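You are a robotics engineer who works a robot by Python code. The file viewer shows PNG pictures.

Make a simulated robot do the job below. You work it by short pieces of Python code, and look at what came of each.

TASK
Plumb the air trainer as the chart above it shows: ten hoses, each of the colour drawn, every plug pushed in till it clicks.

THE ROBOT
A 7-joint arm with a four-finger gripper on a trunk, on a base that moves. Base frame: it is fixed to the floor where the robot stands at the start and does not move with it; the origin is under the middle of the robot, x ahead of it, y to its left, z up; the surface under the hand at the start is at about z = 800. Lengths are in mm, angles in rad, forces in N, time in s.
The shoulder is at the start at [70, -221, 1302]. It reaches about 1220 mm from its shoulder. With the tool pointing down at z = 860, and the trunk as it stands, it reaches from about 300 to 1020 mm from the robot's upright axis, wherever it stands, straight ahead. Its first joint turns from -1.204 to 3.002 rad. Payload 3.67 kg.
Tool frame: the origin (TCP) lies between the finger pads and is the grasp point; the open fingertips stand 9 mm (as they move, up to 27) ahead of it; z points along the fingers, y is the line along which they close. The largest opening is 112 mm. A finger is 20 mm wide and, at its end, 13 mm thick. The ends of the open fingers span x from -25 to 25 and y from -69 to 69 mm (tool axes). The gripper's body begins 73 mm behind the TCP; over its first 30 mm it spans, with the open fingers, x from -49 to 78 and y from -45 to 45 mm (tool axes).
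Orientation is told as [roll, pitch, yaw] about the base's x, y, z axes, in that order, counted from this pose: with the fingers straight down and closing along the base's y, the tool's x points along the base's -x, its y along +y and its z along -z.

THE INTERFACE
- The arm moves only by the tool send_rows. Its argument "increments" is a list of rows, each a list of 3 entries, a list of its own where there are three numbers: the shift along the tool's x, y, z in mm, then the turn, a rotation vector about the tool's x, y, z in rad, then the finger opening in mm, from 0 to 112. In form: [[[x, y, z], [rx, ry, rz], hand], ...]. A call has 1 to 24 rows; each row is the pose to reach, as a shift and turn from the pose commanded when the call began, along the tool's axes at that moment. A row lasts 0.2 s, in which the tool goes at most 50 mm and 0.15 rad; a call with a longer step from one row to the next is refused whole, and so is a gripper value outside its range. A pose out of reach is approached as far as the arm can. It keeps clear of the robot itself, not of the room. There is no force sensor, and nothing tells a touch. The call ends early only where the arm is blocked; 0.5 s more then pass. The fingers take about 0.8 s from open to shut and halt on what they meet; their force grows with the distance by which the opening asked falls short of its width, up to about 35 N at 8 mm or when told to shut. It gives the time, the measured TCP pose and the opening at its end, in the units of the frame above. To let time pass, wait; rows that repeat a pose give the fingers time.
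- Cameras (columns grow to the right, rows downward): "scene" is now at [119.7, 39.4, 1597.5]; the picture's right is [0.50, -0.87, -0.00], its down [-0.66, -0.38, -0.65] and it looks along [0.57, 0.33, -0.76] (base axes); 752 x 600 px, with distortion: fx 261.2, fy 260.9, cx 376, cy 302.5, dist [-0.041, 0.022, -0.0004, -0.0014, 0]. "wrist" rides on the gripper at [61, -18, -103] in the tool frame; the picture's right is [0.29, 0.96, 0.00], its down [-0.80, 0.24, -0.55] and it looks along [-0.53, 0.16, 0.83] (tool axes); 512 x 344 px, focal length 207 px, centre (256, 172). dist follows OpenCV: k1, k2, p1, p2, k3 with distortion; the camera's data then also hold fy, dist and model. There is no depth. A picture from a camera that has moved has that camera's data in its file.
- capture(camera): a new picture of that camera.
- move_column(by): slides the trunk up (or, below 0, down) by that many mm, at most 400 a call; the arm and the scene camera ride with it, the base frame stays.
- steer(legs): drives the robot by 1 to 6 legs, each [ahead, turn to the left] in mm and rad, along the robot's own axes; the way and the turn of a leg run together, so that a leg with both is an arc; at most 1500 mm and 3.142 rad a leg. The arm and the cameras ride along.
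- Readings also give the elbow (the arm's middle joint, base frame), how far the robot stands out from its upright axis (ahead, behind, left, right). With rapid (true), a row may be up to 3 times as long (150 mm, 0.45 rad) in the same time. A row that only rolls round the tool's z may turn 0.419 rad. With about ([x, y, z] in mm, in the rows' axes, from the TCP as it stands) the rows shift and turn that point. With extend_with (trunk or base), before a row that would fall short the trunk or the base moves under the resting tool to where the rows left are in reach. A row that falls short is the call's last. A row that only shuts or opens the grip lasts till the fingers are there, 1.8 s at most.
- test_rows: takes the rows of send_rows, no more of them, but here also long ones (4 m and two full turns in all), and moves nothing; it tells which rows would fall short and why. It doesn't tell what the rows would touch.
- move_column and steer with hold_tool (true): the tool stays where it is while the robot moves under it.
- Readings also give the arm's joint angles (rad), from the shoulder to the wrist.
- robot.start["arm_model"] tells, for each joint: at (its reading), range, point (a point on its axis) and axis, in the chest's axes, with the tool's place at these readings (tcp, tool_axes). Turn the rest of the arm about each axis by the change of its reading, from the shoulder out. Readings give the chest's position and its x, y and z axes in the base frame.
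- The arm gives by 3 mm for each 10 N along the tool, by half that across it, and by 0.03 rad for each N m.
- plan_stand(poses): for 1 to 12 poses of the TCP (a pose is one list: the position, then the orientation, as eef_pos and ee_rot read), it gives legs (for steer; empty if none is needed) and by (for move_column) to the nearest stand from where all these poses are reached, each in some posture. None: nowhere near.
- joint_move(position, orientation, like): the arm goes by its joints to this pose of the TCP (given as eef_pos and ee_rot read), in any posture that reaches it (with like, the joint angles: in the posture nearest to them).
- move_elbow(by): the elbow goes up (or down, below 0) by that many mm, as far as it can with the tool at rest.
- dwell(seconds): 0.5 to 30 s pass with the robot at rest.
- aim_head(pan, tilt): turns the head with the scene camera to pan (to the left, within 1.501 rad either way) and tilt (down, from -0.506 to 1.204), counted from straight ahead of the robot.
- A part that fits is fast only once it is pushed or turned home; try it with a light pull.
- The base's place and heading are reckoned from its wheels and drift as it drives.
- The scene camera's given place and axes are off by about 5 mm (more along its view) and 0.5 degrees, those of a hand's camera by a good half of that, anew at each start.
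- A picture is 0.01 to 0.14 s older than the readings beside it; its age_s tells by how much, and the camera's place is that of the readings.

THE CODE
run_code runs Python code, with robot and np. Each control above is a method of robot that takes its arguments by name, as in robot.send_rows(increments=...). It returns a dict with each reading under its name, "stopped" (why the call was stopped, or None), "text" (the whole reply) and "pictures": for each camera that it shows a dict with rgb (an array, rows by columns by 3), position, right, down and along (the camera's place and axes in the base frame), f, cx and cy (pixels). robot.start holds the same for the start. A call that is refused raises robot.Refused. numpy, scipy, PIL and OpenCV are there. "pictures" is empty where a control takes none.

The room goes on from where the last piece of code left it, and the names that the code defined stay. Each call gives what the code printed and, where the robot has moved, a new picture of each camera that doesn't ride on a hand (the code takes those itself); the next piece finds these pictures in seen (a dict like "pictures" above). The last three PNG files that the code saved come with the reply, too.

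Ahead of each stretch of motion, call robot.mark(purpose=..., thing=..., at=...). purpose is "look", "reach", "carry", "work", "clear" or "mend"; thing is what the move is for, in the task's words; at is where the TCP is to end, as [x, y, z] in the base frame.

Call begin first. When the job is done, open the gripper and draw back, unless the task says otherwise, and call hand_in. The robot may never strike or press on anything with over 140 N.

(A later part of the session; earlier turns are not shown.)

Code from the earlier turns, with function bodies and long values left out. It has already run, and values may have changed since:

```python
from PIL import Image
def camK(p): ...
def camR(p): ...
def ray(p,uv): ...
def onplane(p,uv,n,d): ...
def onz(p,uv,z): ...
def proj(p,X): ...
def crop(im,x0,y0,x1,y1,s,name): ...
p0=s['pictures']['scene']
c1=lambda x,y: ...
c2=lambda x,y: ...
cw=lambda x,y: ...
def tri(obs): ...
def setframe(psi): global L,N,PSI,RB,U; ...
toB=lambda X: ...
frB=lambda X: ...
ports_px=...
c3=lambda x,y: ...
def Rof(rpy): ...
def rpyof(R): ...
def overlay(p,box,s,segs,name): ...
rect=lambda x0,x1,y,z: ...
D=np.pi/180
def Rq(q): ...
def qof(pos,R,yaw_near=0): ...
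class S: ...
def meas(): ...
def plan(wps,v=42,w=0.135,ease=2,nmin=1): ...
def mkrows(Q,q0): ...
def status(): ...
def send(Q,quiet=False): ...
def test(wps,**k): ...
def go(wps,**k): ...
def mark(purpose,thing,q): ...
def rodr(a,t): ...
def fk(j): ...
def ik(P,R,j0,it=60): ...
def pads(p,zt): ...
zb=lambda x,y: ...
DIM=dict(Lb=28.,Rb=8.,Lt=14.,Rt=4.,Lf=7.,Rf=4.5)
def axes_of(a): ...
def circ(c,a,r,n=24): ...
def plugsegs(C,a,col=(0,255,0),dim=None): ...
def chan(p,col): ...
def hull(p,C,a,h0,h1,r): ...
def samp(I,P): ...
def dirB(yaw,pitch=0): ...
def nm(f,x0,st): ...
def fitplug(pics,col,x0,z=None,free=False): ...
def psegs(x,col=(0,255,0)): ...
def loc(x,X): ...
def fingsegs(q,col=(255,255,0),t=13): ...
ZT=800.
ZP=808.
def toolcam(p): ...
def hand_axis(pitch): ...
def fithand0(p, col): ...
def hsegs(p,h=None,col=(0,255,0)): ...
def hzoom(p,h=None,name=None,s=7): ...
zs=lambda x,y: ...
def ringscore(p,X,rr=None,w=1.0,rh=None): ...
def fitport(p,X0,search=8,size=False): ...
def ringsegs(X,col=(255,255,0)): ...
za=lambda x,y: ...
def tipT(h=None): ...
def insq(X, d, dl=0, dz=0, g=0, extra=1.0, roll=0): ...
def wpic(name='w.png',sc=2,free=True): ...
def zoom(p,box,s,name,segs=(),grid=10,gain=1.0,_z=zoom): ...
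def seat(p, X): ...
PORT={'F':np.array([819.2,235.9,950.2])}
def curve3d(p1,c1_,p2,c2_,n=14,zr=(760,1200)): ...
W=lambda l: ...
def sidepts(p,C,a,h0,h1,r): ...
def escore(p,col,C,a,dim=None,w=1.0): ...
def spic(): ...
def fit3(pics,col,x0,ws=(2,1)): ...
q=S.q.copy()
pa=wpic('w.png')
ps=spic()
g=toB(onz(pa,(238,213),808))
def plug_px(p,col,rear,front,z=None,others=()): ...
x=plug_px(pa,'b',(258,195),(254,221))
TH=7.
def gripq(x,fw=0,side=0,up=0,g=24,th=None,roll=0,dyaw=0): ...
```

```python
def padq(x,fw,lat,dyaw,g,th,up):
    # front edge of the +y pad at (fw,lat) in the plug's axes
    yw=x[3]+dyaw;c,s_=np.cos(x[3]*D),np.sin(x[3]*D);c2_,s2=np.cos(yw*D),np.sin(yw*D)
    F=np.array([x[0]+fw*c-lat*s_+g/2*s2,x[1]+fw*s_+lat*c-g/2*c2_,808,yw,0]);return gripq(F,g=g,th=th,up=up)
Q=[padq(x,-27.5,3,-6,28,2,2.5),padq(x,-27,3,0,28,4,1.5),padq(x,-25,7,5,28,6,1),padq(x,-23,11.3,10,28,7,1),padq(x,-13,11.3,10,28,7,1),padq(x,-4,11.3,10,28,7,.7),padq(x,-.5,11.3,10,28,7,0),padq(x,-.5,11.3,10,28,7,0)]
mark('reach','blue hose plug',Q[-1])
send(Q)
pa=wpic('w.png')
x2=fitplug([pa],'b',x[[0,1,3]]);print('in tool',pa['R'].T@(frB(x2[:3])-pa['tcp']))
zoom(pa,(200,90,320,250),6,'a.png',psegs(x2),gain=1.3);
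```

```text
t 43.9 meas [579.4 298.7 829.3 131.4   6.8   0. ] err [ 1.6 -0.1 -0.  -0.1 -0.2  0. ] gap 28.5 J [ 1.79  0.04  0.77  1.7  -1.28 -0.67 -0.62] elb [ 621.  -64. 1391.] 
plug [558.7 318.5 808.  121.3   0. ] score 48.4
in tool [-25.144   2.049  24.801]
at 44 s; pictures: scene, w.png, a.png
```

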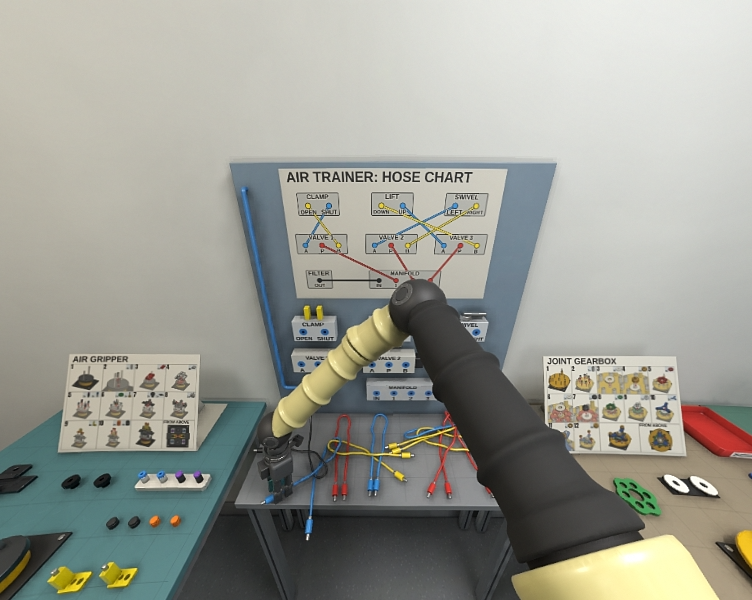

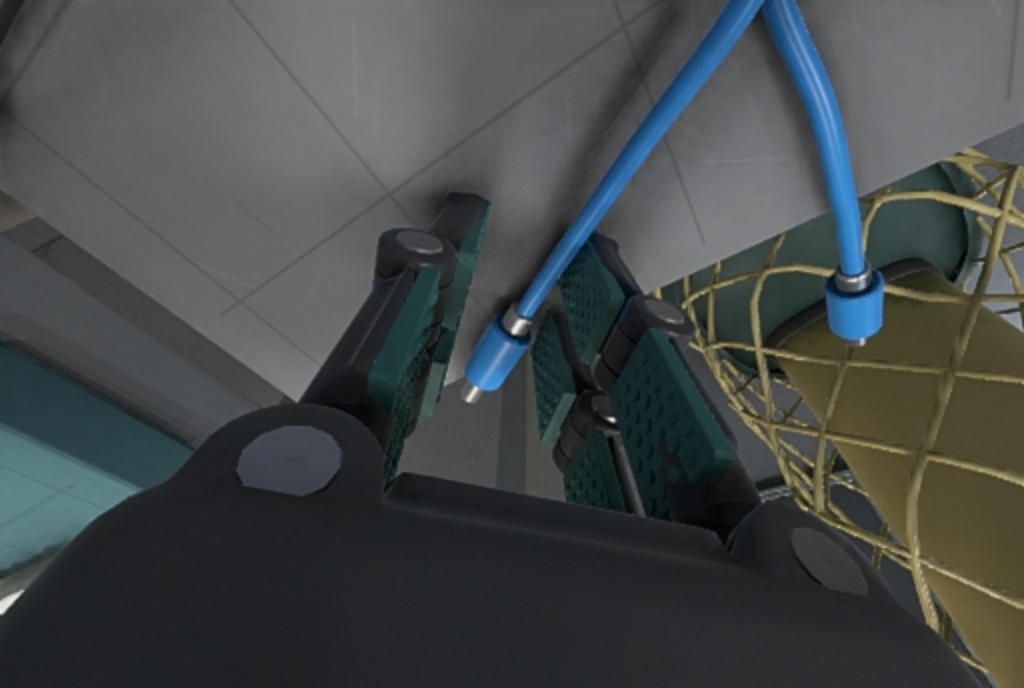

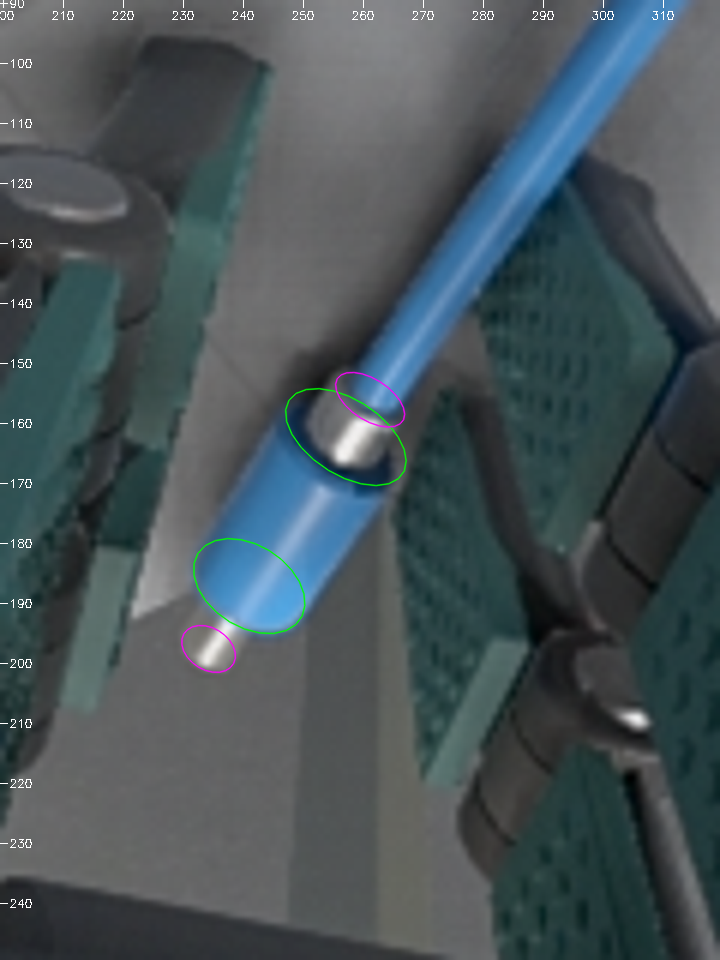

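```python
q=gripq(x2,dyaw=0,g=0,up=-.3)
send([np.r_[(S.q+q[:6])/2,22],np.r_[q[:6],19]],quiet=True);send([q])
p_grip=wpic(None,free=False)
def vis_score(t,col,C,a,w=1.):
    P,Nn=sidepts(t,C,a,-14,14,8);I=chan(t,col)
    m=~((Nn@[-.94,-.33])>0.55)   # left flank is hidden by the near finger
    return np.mean((samp(I,P-w*Nn)-samp(I,P+w*Nn))[m])
def fithand0(p,col,dz=0):
    th=p['q'][4];t=toolcam(p);a=hand_axis(th)
    zt=(p['q'][2]-ZP-dz)
    def C(x): return np.array([x[0],x[1],(zt-x[0]*np.sin(th*D))/np.cos(th*D)])
    x=[-25,0]
    for w in(2.5,1):x,v=nm(lambda x:-vis_score(t,col,C(x),a,w=w),x,[1.5,.5])
    S.hand=np.r_[C(x),th];S.col=col;print('in hand',S.hand.round(1),round(-v,1));return S.hand
fithand0(p_grip,'b');hzoom(p_grip,name='a.png',s=10);
```

```text
t 45.3 meas [572.3 294.3 829.1 121.    6.7   0.1] err [-0.8 -0.4  0.1 -0.2 -0.3  0.1] gap 15.6 J [ 1.83  0.02  0.73  1.73 -1.3  -0.62 -0.4 ] elb [ 615.  -55. 1404.] 
in hand [-23.1  -0.4  25.    6.7] 45.8
at 45 s; pictures: scene, a.png
```

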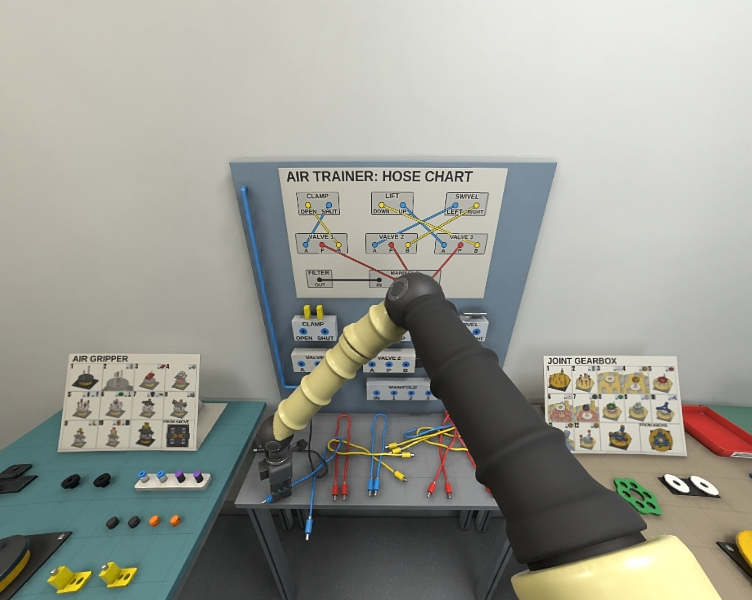

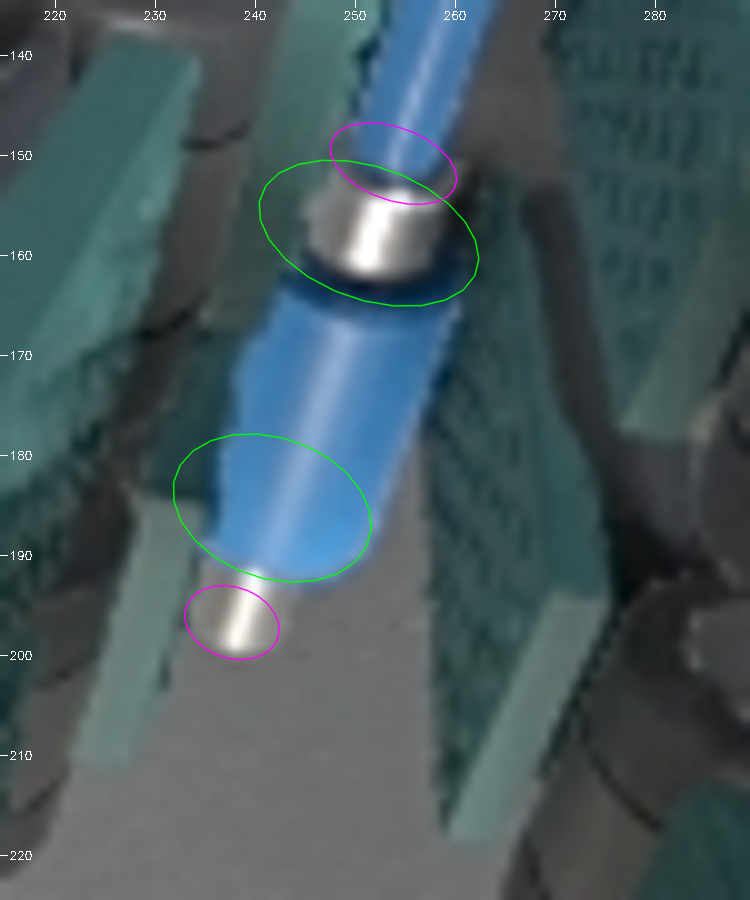

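```python
def fithand0(p,col,dz=0):
    th=p['q'][4];t=toolcam(p);a=hand_axis(th)
    def C(x): return np.array([x[0],x[1],26.5+(25-x[0])*np.tan(th*D)-(8-dz)/np.cos(th*D)])
    x=[-25,0]
    for w in(2.5,1):x,v=nm(lambda x:-vis_score(t,col,C(x),a,w=w),x,[1.5,.5])
    S.hand=np.r_[C(x),th];S.col=col;print('in hand',S.hand.round(1),round(-v,1));return S.hand
DIM['Lf']=7.5
fithand0(p_grip,'b',0.2)
old={k:toB(onplane(p0,c2(*v),N,834.56)) for k,v in ports_px.items()}
ps=spic();G={}
for k,o in old.items():
    g=np.array([819.2,o[1]*.99+12,950+(o[2]-950)*.985]);X,u,v=fitport(ps,g,search=8);print(k,g.round(),X.round(1),round(v));G[k]=g
wp=[(580,296,880,118,TH,0,0),(620,292,1010,85,TH,0,0),(690,265,1120,15,TH,0,0),(716,252,1122,0,TH,0,0)]
test(wp)
```

```text
in hand [-22.6  -0.6  24.3   6.7] 45.5
C_OPEN [ 819.  250. 1199.] [ 819.2  245.1 1208.5] 58
C_SHUT [ 819.  183. 1199.] [ 819.2  179.2 1208.4] 60
L_DOWN [ 819.   17. 1200.] [ 819.2   28.7 1204.2] 3
L_UP [ 819.  -50. 1200.] [ 819.2  -51.9 1192.6] 0
S_LEFT [ 819. -216. 1201.] [ 819.2 -222.9 1209.8] 1
S_RIGHT [ 819. -283. 1201.] [ 819.2 -280.4 1208.5] 59
1A [ 819.  271. 1074.] [ 819.2  266.7 1084.8] 50
1P [ 819.  216. 1074.] [ 819.2  226.2 1085.1] 22
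1B [ 819.  160. 1074.] [ 819.2  165.4 1066.9] 2
2A [ 819.   39. 1075.] [ 819.2   37.5 1084.3] 54
2P [ 819.  -17. 1075.] [ 819.2  -17.5 1084.5] 55
2B [ 819.  -72. 1075.] [ 819.2  -72.4 1084.7] 56
3A [ 819. -194. 1075.] [ 819.2 -200.4 1060.3] 1
3P [ 819. -250. 1075.] [ 819.2 -260.  1088.1] 1
3B [ 819. -305. 1075.] [ 819.2 -306.2 1068. ] 0
F [819. 235. 949.] [819.2 223.6 937.1] 1
IN [819.  23. 950.] [819.2  22.3 960.1] 37
M1 [819. -37. 950.] [819.2 -37.4 960.3] 37
M2 [819. -98. 950.] [819.2 -97.3 960. ] 37
M3 [ 819. -159.  950.] [ 819.2 -157.   960.2] 34
19 rows; every row is in reach
at 45 s; pictures: scene
```

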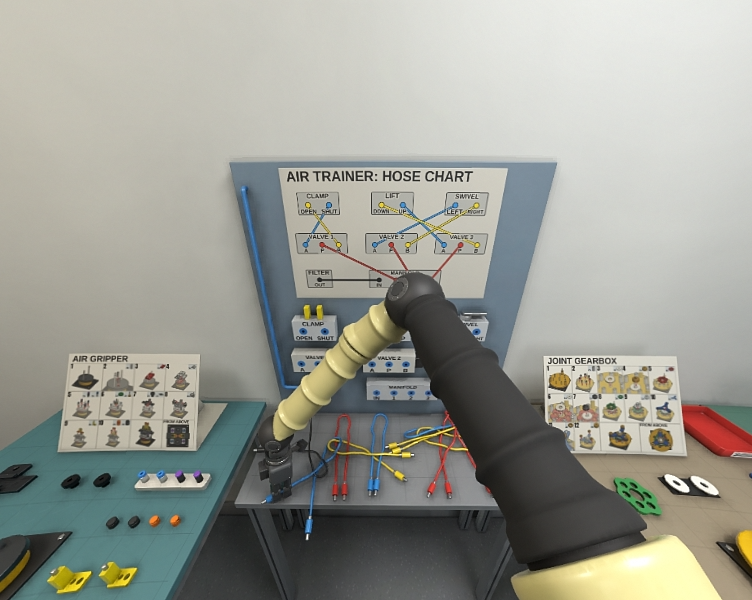

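```python
LS={'1A':269.3,'1P':214.3,'1B':159.3,'2A':39.5,'2P':-15.5,'2B':-70.5,'3A':-190.5,'3P':-245.5,'3B':-300.5,'C_OPEN':247.5,'C_SHUT':181.5,'L_DOWN':17.5,'L_UP':-48.5,'S_LEFT':-212.5,'S_RIGHT':-278.5,'IN':24.5,'M1':-35.5,'M2':-95.5,'M3':-155.5}
for k,l in LS.items(): PORT[k]=np.array([819.2+(236-l)*0.005,l,1075.2 if k[0] in '123' else 1200.2 if '_' in k else 950.2])
def standq(X,d=-24,dl=-12,dz=6,**k): return insq(X,d,dl,dz,**k)
X=PORT['1A']
wp=[(580,296,880,118,TH,0,0),(620,292,1010,85,TH,0,0),(690,268,1105,15,TH,0,0),standq(X)]
mark('carry','blue hose plug to VALVE 1 A',insq(X,0))
go(wp)
def lookport(name,X=None):
    X=PORT[name] if X is None else X
    p=wpic('w.png');X2,u,v=fitport(p,X,search=6)
    # same ray, met with the row's height
    X3=toB(onz(p,u,X[2]));print(name,'prior',X.round(1),'on face',X2.round(1),'on row',X3.round(1),'score',round(v))
    t=toolcam(p);h=S.hand.copy()
    y,v2=nm(lambda y:-vis_score(t,S.col,h[:3]+[y[0],y[1],0],hand_axis(h[3]+y[2]))+.05*y[2]**2,[0,0,0],[.7,.4,2]);print('hand shift',y.round(1),round(-v2))
    Image.fromarray(np.hstack([hzoom(p_grip,s=8),zoom(p,(215,135,290,245),8,None,ringsegs(X2)+[(p['tcp']+a@p['R'].T,c) for a,c in hsegs(p)],gain=1.3)[:720]])).save('a.png')
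    return p,X2,X3
pa,X2,X3=lookport('1A')
```

```text
t 49.7 meas [ 740.7  256.8 1100.7    0.6    8.    -0.1] err [-0.7 -0.8 -1.   0.3  0.3 -0.1] gap 15.6 J [ 2.31 -0.05  0.53  1.62 -0.67 -0.74  1.14] elb [ 502.  -49. 1630.] 
1A prior [ 819.   269.3 1075.2] on face [ 819.   270.7 1074.4] on row [ 818.   270.5 1075.2] score 95
hand shift [ 0.5 -0.1 -0.4] 22
at 51 s; pictures: scene, w.png, a.png
```

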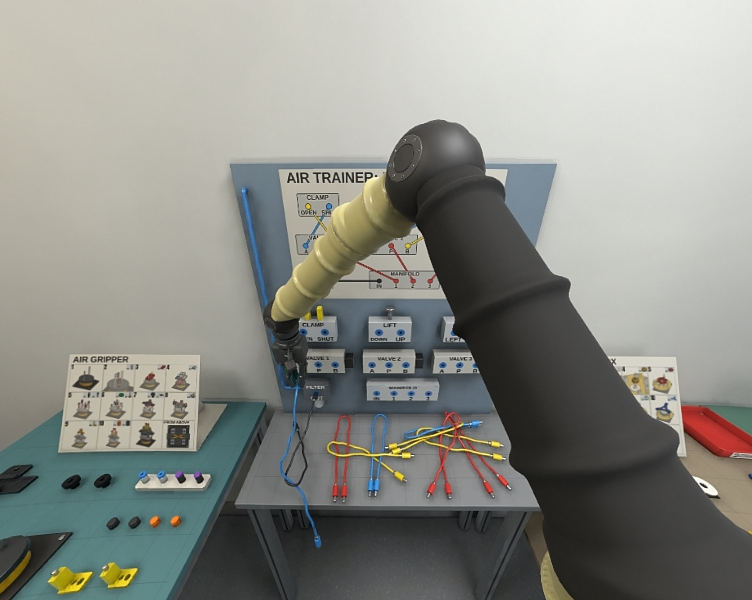

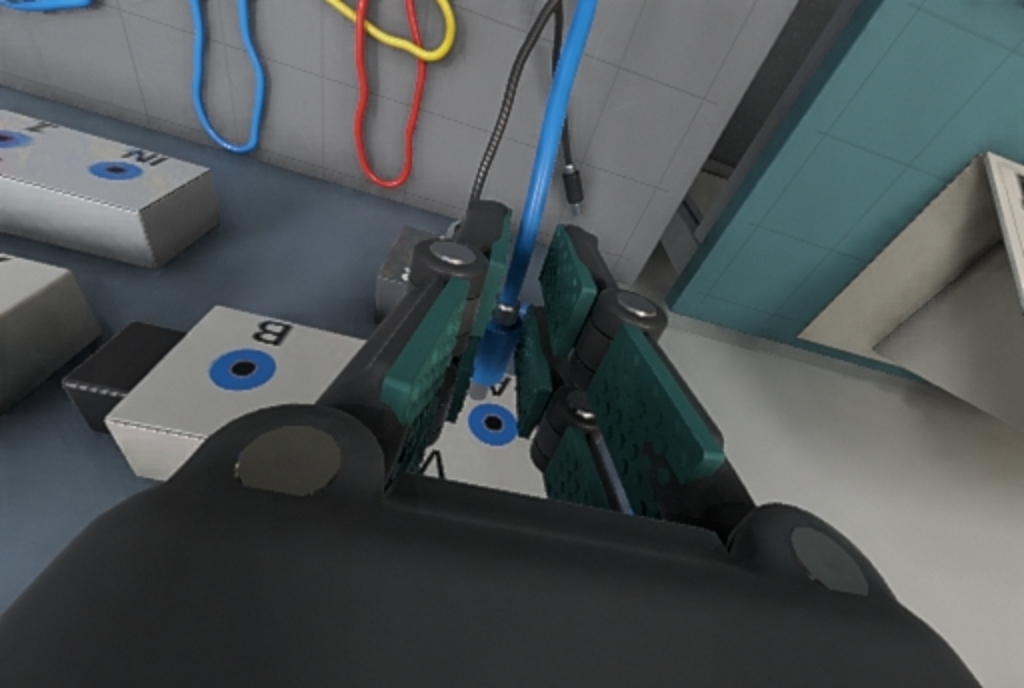

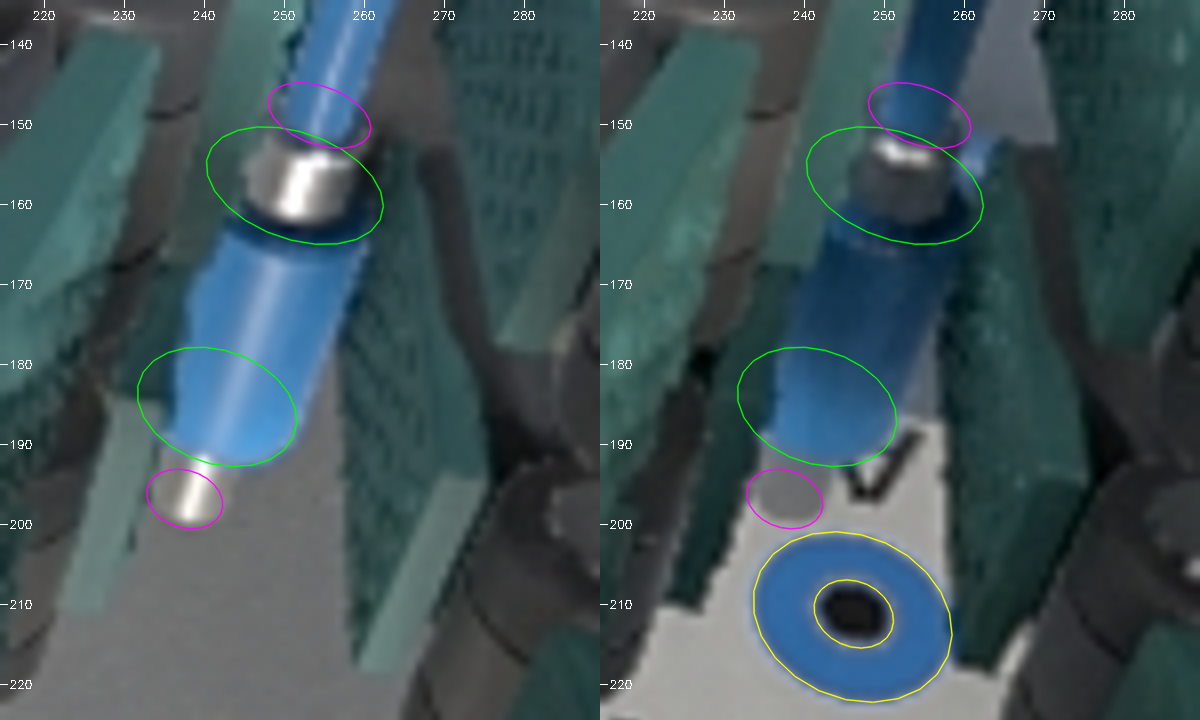

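```python
def depth(X): 
    return (toB(np.array(S.r['eef_pos'])+Rof(S.r['ee_rot'])@tipT())-X)
def insert(name,X,thing,extra=1.0,roll=0,approach=True):
    k=dict(extra=extra,roll=roll);S.X=X;S.k=k
    mark('work',thing,insq(X,12.5,**k))
    Q=[]
    if approach:
        q0=np.r_[S.q,0];q1=insq(X,-8,**k);Q=[q0+(q1-q0)*f for f in(.25,.65,.92)]+[insq(X,-6,**k)]
    Q+=[insq(X,d,**k) for d in(-3.5,-1,1.5,3.5,3.5)]
    send(Q,quiet=True);e=depth(X);print('entry: tip at',e.round(1))
    if e[0]<0.8:
        p=wpic(None,free=False);hzoom(p,name='a.png',s=10);status();return False
    return press(name)
def press(name,dmax=19):
    X,k=S.X,S.k
    send([insq(X,d,**k) for d in(6.5,10,13.5,16.5,dmax,dmax,dmax)],quiet=True);e1=depth(X);p1=wpic(None,free=False);s1=seat(p1,X)
    print('pressed: tip at',e1.round(1),'seat',s1,'tilt err',round((meas()-S.q)[4],1))
    if e1[0]>dmax-3.5:
        dmax+=3;send([insq(X,d,**k) for d in(dmax,dmax,dmax)],quiet=True);e1=depth(X);p1=wpic(None,free=False);print('more: tip at',e1.round(1),seat(p1,X))
    k2=dict(k,extra=k['extra']-.4);dp=e1[0]-3.8
    send([insq(X,e1[0]+1,**k2),insq(X,dp+1,**k2),insq(X,dp,**k2),insq(X,dp,**k2),insq(X,dp,**k2)],quiet=True);e2=depth(X);p2=wpic(None,free=False)
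    print('pulled to',round(dp,1),': tip at',e2.round(1),'seat',seat(p2,X))
    Image.fromarray(np.hstack([hzoom(p1,s=8),hzoom(p2,s=8)])).save('a.png')
    S.seated=(e1+e2)/2;S.k2=k2
    ok=e2[0]>dp+2.0
    print('HOLDS' if ok else 'NOT HELD','port est',(X+S.seated-[12.5,0,0]).round(1));return ok
insert('1A',(X2+X3)/2,'blue hose plug into VALVE 1 A',extra=1.3)
```

```text
entry: tip at [ 2.9 -0.2  0.8]
pressed: tip at [13.  -0.9  0. ] seat (np.float64(12.9), np.float64(36.1)) tilt err -0.6
pulled to 9.2 : tip at [13.  -0.7  0.1] seat (np.float64(12.9), np.float64(36.3))
HOLDS port est [ 819.   269.8 1074.8]
at 56 s; pictures: scene, a.png
```

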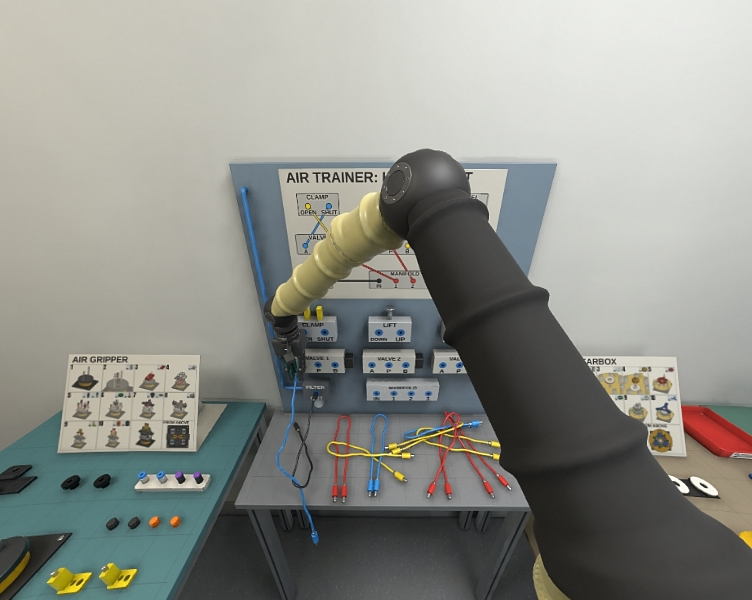

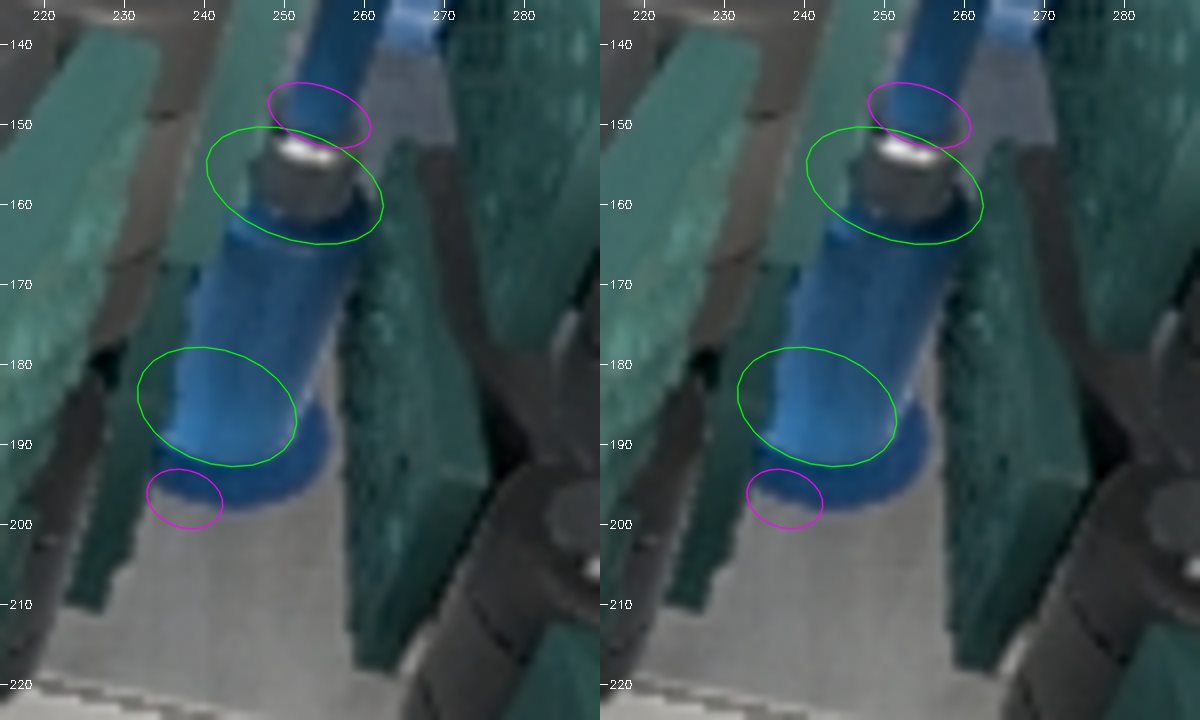

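```python
PORT['1A']=np.array([819.,269.8,1074.8]);DONE=['F','1A']
ps=spic();pl_=S.pics[-1]
zoom(ps,(235,350,395,555),6,'a.png',gain=1.3)
zoom(ps,(370,390,530,520),7,'b.png',gain=1.3)
Image.fromarray(pl_['rgb']).resize((1024,688),Image.BICUBIC).save('w.png')
print(toB(onz(pa,cw(571,185),808)))
```

```text
[790.344 316.969 808.   ]
at 56 s; pictures: a.png, b.png, w.png
```

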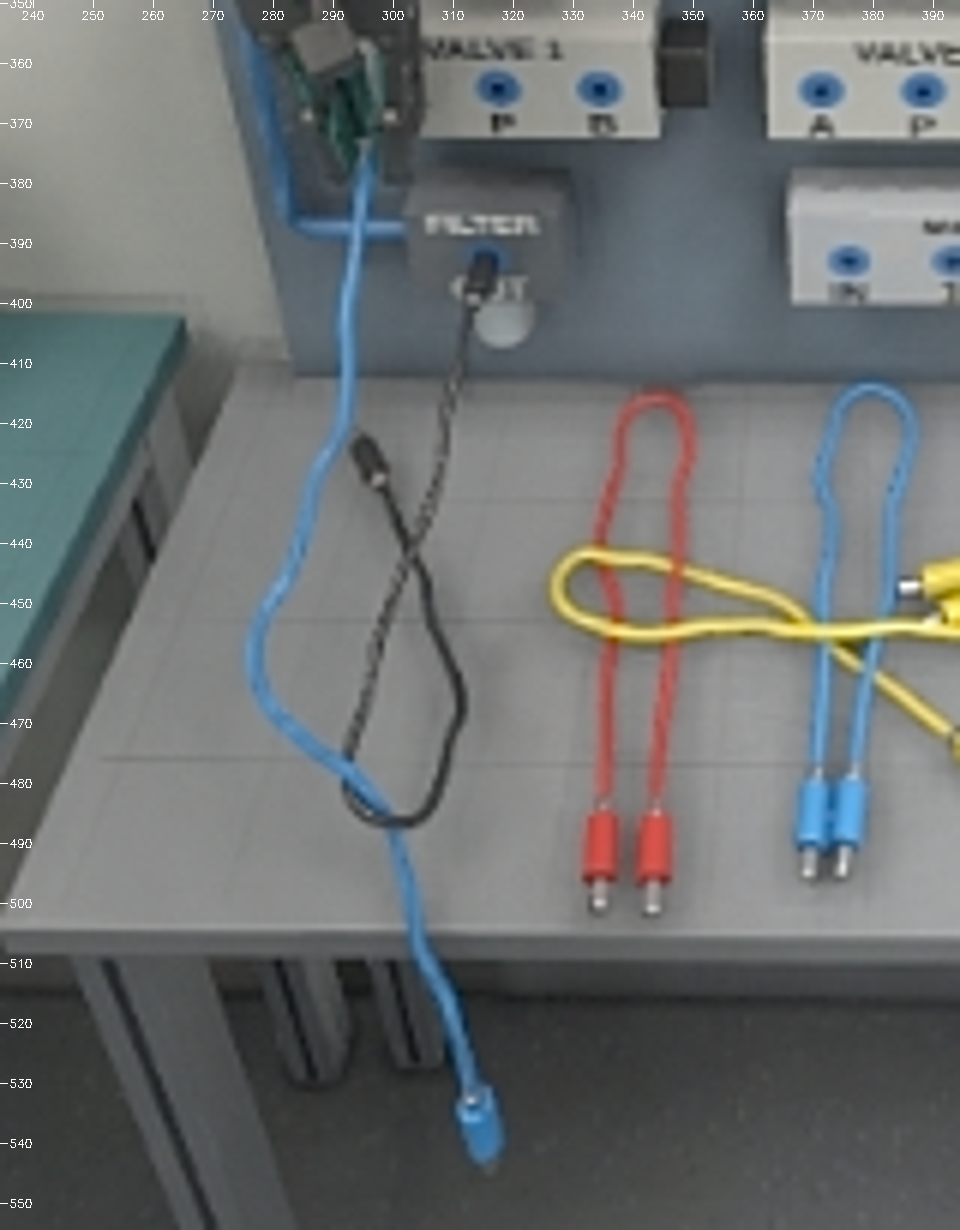

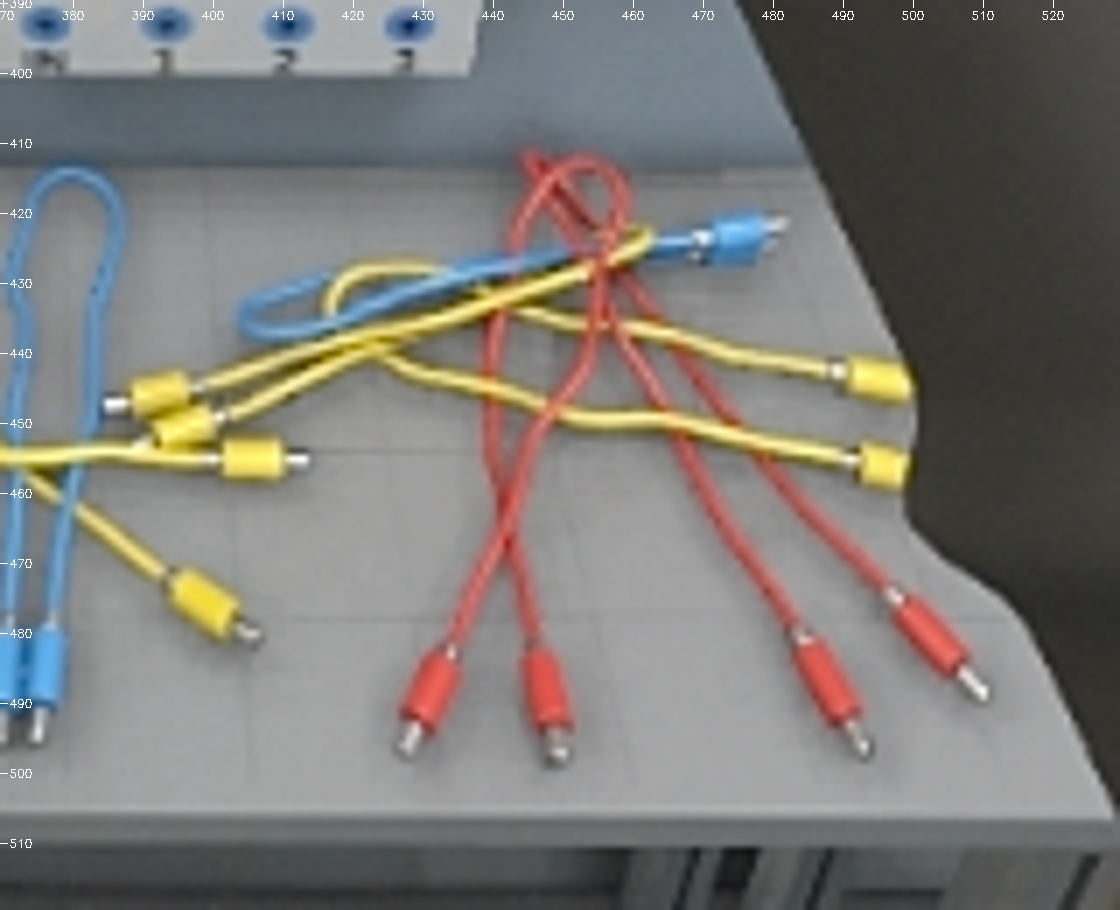

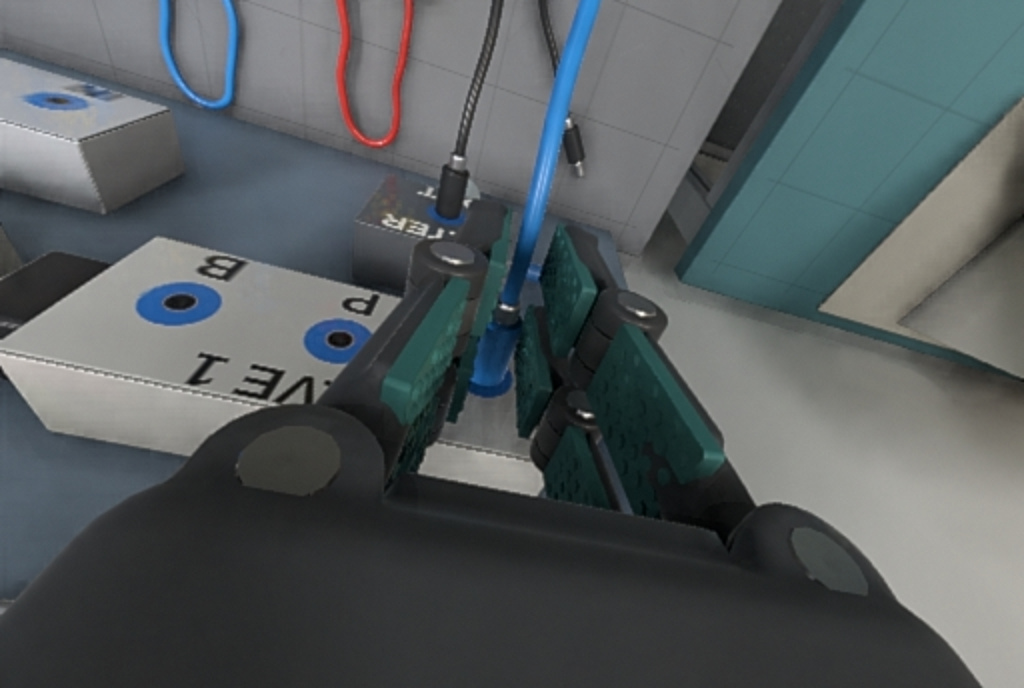

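```python
def release(thing,g=32):
    e=S.seated;q=insq(S.X,e[0]-.3,e[1],e[2],g=g,**S.k2)
    mark('clear',thing,q+[-30,0,35,0,0,0,0])
    send([np.r_[q[:6],6],q],quiet=True);return q
q=release('blue hose plug at VALVE 1 A')
mark('mend','black hose plug, dragged under the blue hose',(650,215,832))
go([q+[-8,0,18,0,0,0,0],(725,250,1140,5,5,0,32),(625,170,1110,20,2,0,30)])
pa=wpic('a.png')
go([(615,172,980,30,0,0,28)])
pb=wpic('b.png')
```

```text
t 58.8 meas [ 621.8  170.1 1111.5   19.9    1.9   -0.1] err [-3.2  0.1  1.5 -0.1 -0.1 -0.1] gap 30.8 J [ 2.43  0.12  0.58  1.98 -0.76 -0.7   0.92] elb [ 481. -144. 1673.] 
t 60.3 meas [613.6 170.4 979.1  29.9  -0.2   0.1] err [-1.4 -1.6 -0.9 -0.1 -0.2  0.1] gap 27.7 J [ 2.24  0.04  0.52  1.96 -0.89 -0.55  0.87] elb [ 535.  -88. 1599.]
at 60 s; pictures: scene, a.png, b.png
```

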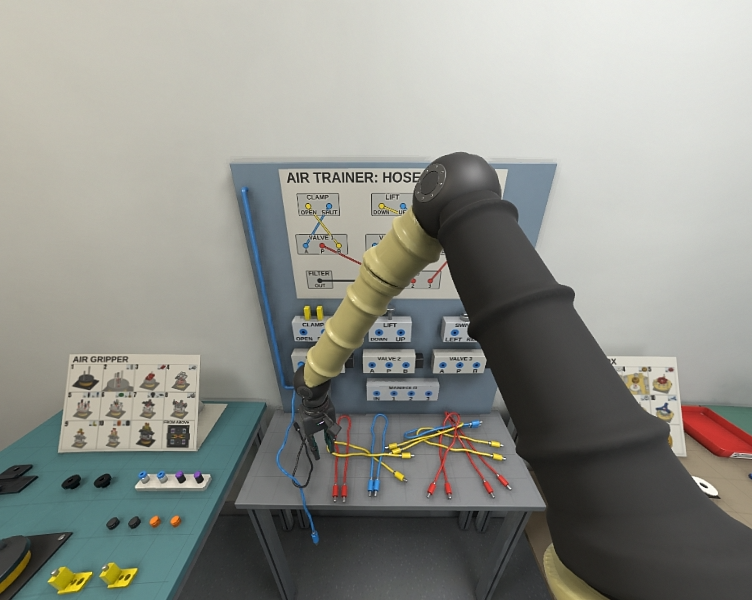

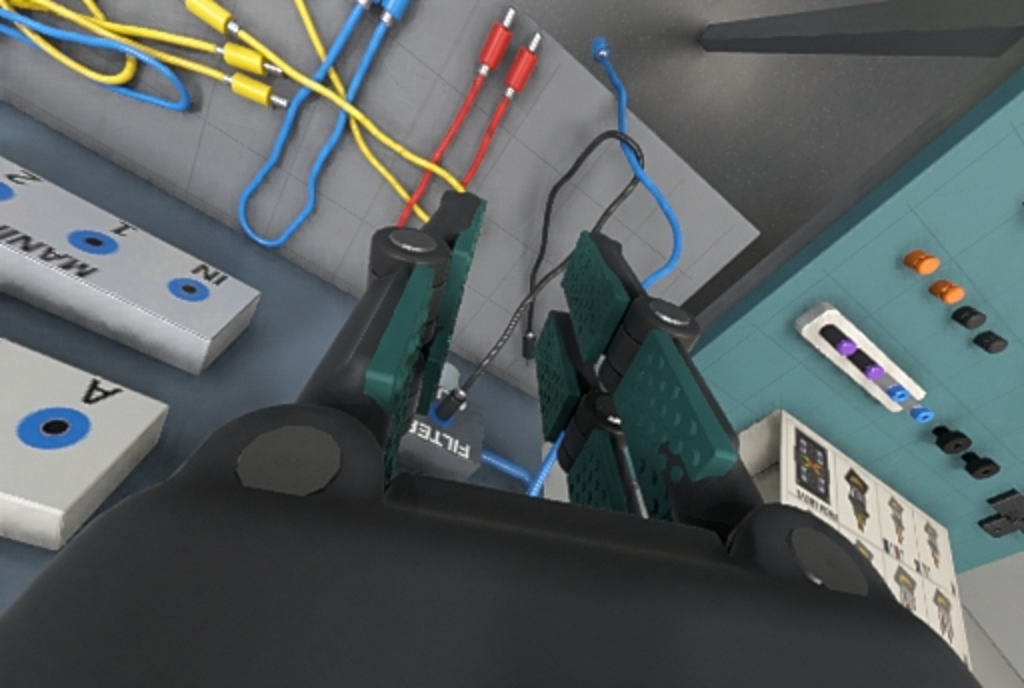

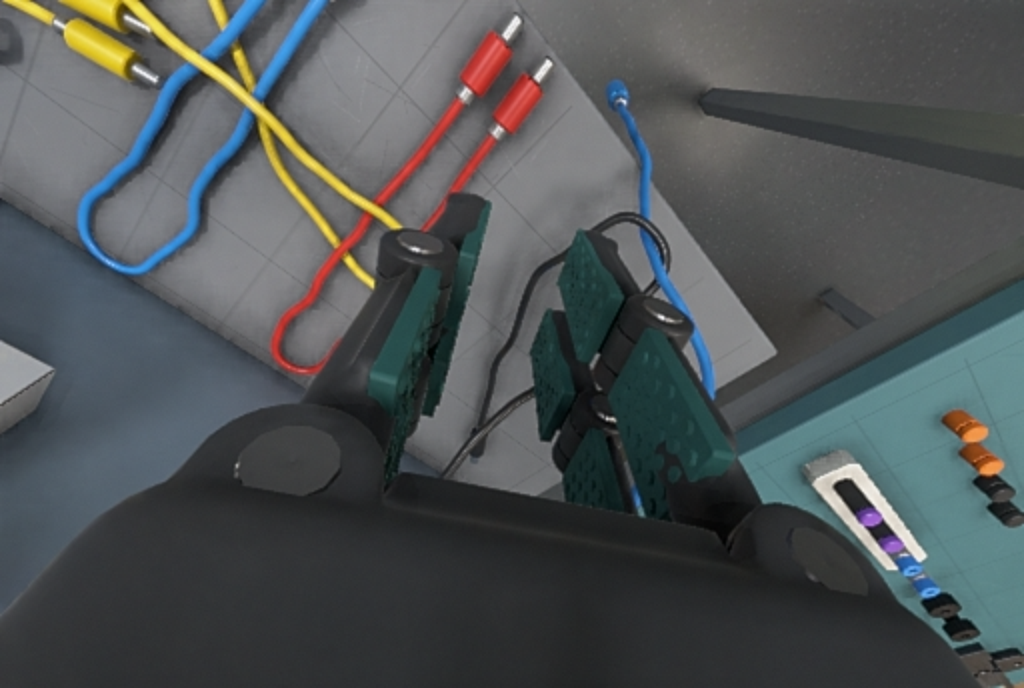

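```python
ps=spic()
k1s=curve3d(pb,W([(481,425),(490,385),(498,355),(516,330),(528,285),(545,266),(565,257)]),ps,[(297,428),(303,440),(305,452),(309,460),(311.5,467),(309,476),(305,485)],n=9,zr=(790,900))
print(k1s.round())
fs=curve3d(pa,W([(465,390),(490,358),(520,310),(560,268),(600,222),(632,185),(642,160)]),ps,[(313,399),(311,408),(308,425),(303,440),(297,460),(292.5,476),(293,482)],n=9,zr=(790,1000))
print(fs.round())
bs=curve3d(pa,W([(648,284),(672,262),(676,228),(655,192),(630,155),(622,120),(620,90),(603,55)]),ps,[(293,400),(291,424),(285,436),(281,448),(277,458),(282,469),(292,477),(299,486),(303,503),(310,516),(313,532)],n=10,zr=(720,1050))
print(bs.round())
print([toB(onz(pb,cw(*u),803)).round() for u in [(481,425),(490,385),(498,355),(516,330),(528,285),(545,266)]])
zoom(ps,(265,400,345,550),7,'a.png',gain=1.3);
```

```text
[[759. 287. 832.   0.]
 [739. 274. 829.   0.]
 [730. 270. 808.   0.]
 [718. 266. 790.   0.]
 [683. 247. 818.   0.]
 [663. 233. 826.   0.]
 [649. 224. 822.   0.]
 [634. 224. 812.   0.]
 [612. 217. 843.   0.]]
[[788. 239. 944.   0.]
 [746. 235. 950.   0.]
 [726. 238. 925.   0.]
 [739. 273. 820.   0.]
 [687. 262. 857.   0.]
 [652. 261. 862.   0.]
 [627. 276. 820.   0.]
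 [592. 260. 864.   0.]
 [568. 247. 877.   1.]]
[[625. 294. 936.   0.]
 [605. 297. 933.   0.]
 [589. 289. 924.   0.]
 [580. 276. 912.   0.]
 [576. 260. 896.   0.]
 [573. 244. 876.   0.]
 [564. 232. 852.   0.]
 [549. 226. 811.   0.]
 [536. 211. 798.   0.]
 [523. 200. 720.   0.]]
[array([781., 306., 803.]), array([741., 278., 803.]), array([713., 260., 803.]), array([686., 253., 803.]), array([653., 230., 803.]), array([634., 227., 803.])]
at 60 s; pictures: a.png
```

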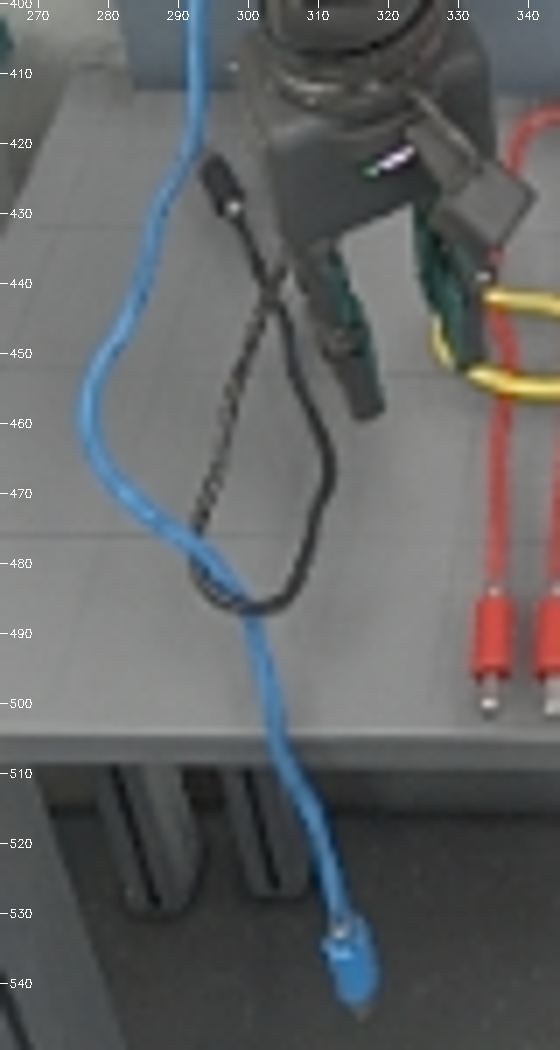

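```python
def tipq(P,yaw,th,roll,g,back=0,T=(0,0,26.5)):
    q=np.array([0,0,0,yaw,th,roll,g],float);q[:3]=np.array(P,float)-toB(Rq(q)@(np.array(T,float)+[0,0,back]));return q
qp=tipq((655,228,812),25,0,20,26)
go([tipq((655,228,812),25,0,18,26,back=70),tipq((655,228,812),25,0,20,26,back=35)],v=30)
pc=wpic('w.png')
zoom(pc,(190,60,330,250),5,'a.png',fingsegs(qp),gain=1.4);
```

```text
t 62.1 meas [663.5 206.9 870.4  25.   -0.1  19.8] err [-0.4 -2.   0.6 -0.  -0.1 -0.2] gap 26.4 J [ 1.9   0.25  0.63  1.74 -0.85 -0.44  0.66] elb [ 628. -174. 1436.]
at 62 s; pictures: scene, w.png, a.png
```

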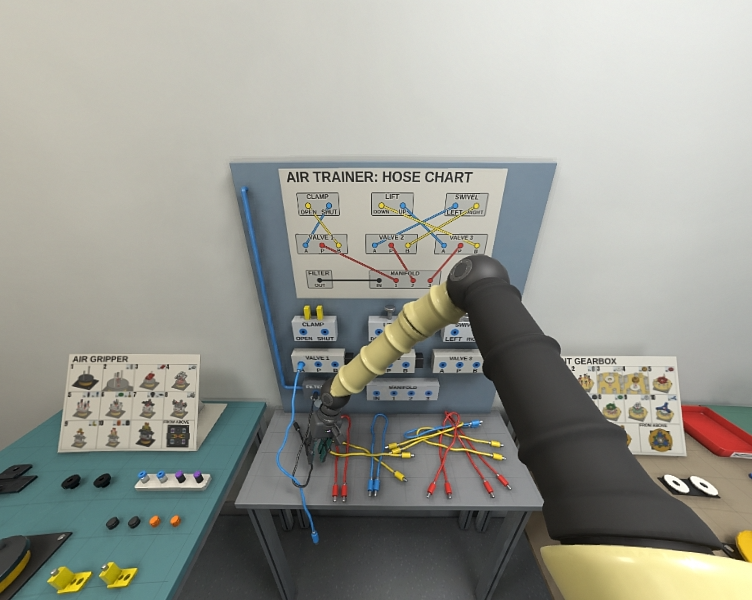

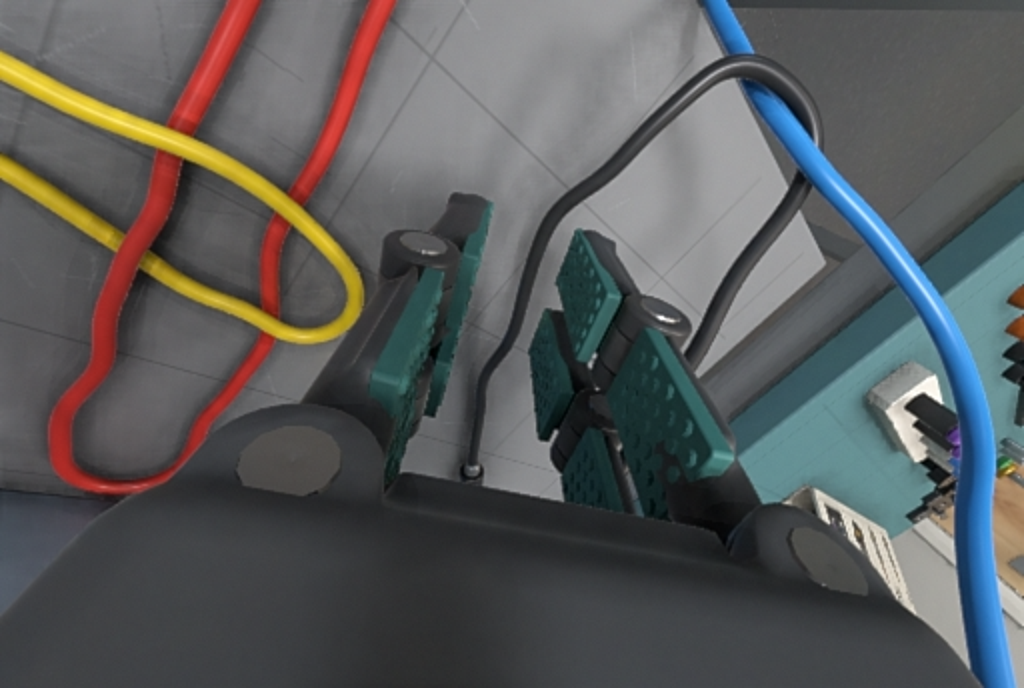

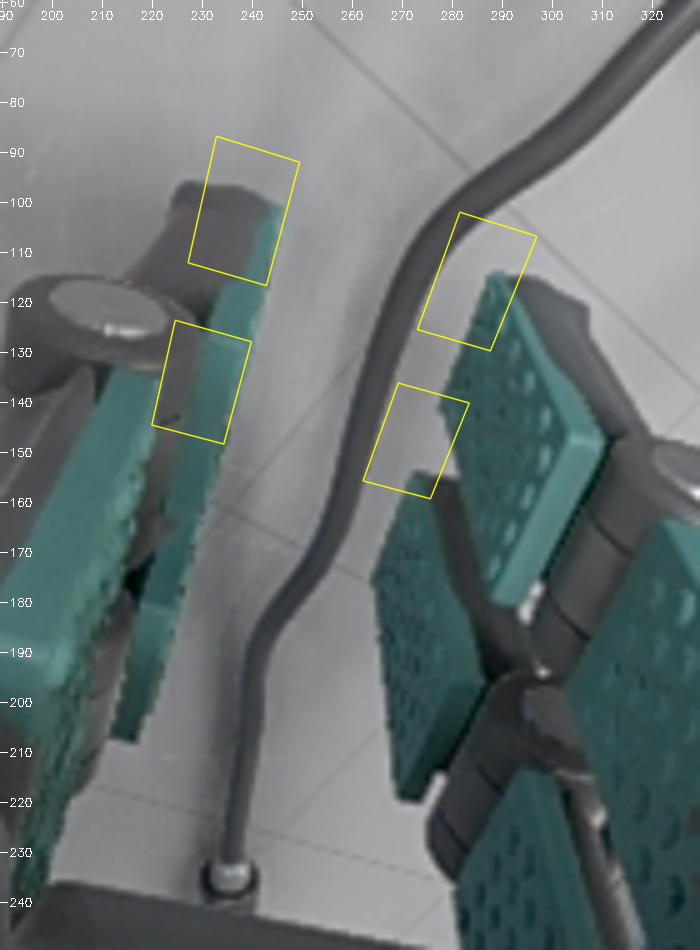

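```python
k1s=curve3d(pc,[(236,232),(238,210),(241,189),(251,176),(259,157),(266,130),(277,104),(292,92),(310,79)],pb,W([(481,425),(490,385),(498,355),(516,330),(528,285),(545,266),(565,257)]),n=9,zr=(790,900))
print(k1s.round())
R=pc['R']
for uv in [(241,189),(251,176),(259,157),(266,130),(277,104)]:
    print(uv,[( z,toB(onz(pc,uv,z)).round()[:2],(Rq(qp).T@(onz(pc,uv,z)-frB(qp[:3]))).round()) for z in(808,818,828)])
```

```text
[[769. 296. 817.   0.]
 [739. 275. 816.   0.]
 [710. 254. 820.   0.]
 [683. 243. 830.   0.]
 [664. 234. 830.   0.]
 [647. 219. 838.   0.]
 [633. 217. 832.   0.]
 [619. 217. 836.   0.]
 [608. 210. 852.   3.]]
(241, 189) [(808, array([718., 265.]), array([-73.,   5.,  33.])), (818, array([712., 256.]), array([-64.,   3.,  21.])), (828, array([706., 248.]), array([-55.,   2.,  10.]))]
(251, 176) [(808, array([699., 263.]), array([-55.,  11.,  35.])), (818, array([695., 255.]), array([-47.,   9.,  23.])), (828, array([690., 246.]), array([-40.,   7.,  12.]))]
(259, 157) [(808, array([678., 255.]), array([-32.,  12.,  35.])), (818, array([675., 247.]), array([-26.,  10.,  24.])), (828, array([672., 239.]), array([-20.,   8.,  12.]))]
(266, 130) [(808, array([653., 240.]), array([-3., 10., 34.])), (818, array([652., 234.]), array([ 1.,  8., 23.])), (828, array([650., 227.]), array([ 5.,  6., 12.]))]
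(277, 104) [(808, array([631., 232.]), array([21., 12., 35.])), (818, array([631., 226.]), array([23., 10., 24.])), (828, array([631., 219.]), array([26.,  8., 12.]))]
at 62 s; pictures: none, as the robot has not moved
```

```python
qp=tipq((668,240,815),27,0,20,26)
go([tipq((668,240,815),27,0,20,26,back=18),qp],v=20)
send([np.r_[qp[:6],0]])
if 3<S.r['finger_gap']<9:
    q2=tipq((528,170,830),5,0,8,0)
    mark('mend','black hose plug, drawn out to the front',q2)
    go([tipq((640,215,828),25,0,18,0),tipq((580,180,836),15,0,12,0),q2],v=25)
pa=wpic('w.png')
```

```text
t 63.4 meas [671.5 231.7 840.4  27.1  -0.1  19.9] err [-0.6 -0.3  0.5  0.1 -0.1 -0.1] gap 26.4 J [ 1.83  0.21  0.65  1.66 -0.84 -0.46  0.61] elb [ 631. -150. 1404.] 
t 64.4 meas [671.6 231.7 839.7  27.1  -0.1  19.9] err [-0.5 -0.2 -0.2  0.1 -0.1 -0.1] gap 4.7 J [ 1.83  0.21  0.65  1.66 -0.84 -0.46  0.61] elb [ 631. -150. 1404.] 
t 67.0 meas [528.9 166.8 856.4   4.9  -0.2   7.7] err [ 0.6  0.4  0.2 -0.1 -0.2 -0.3] gap 5.2 J [ 2.16 -0.25  0.3   2.07 -0.67  0.    1.21] elb [ 507.   52. 1548.]
at 68 s; pictures: scene, w.png
```

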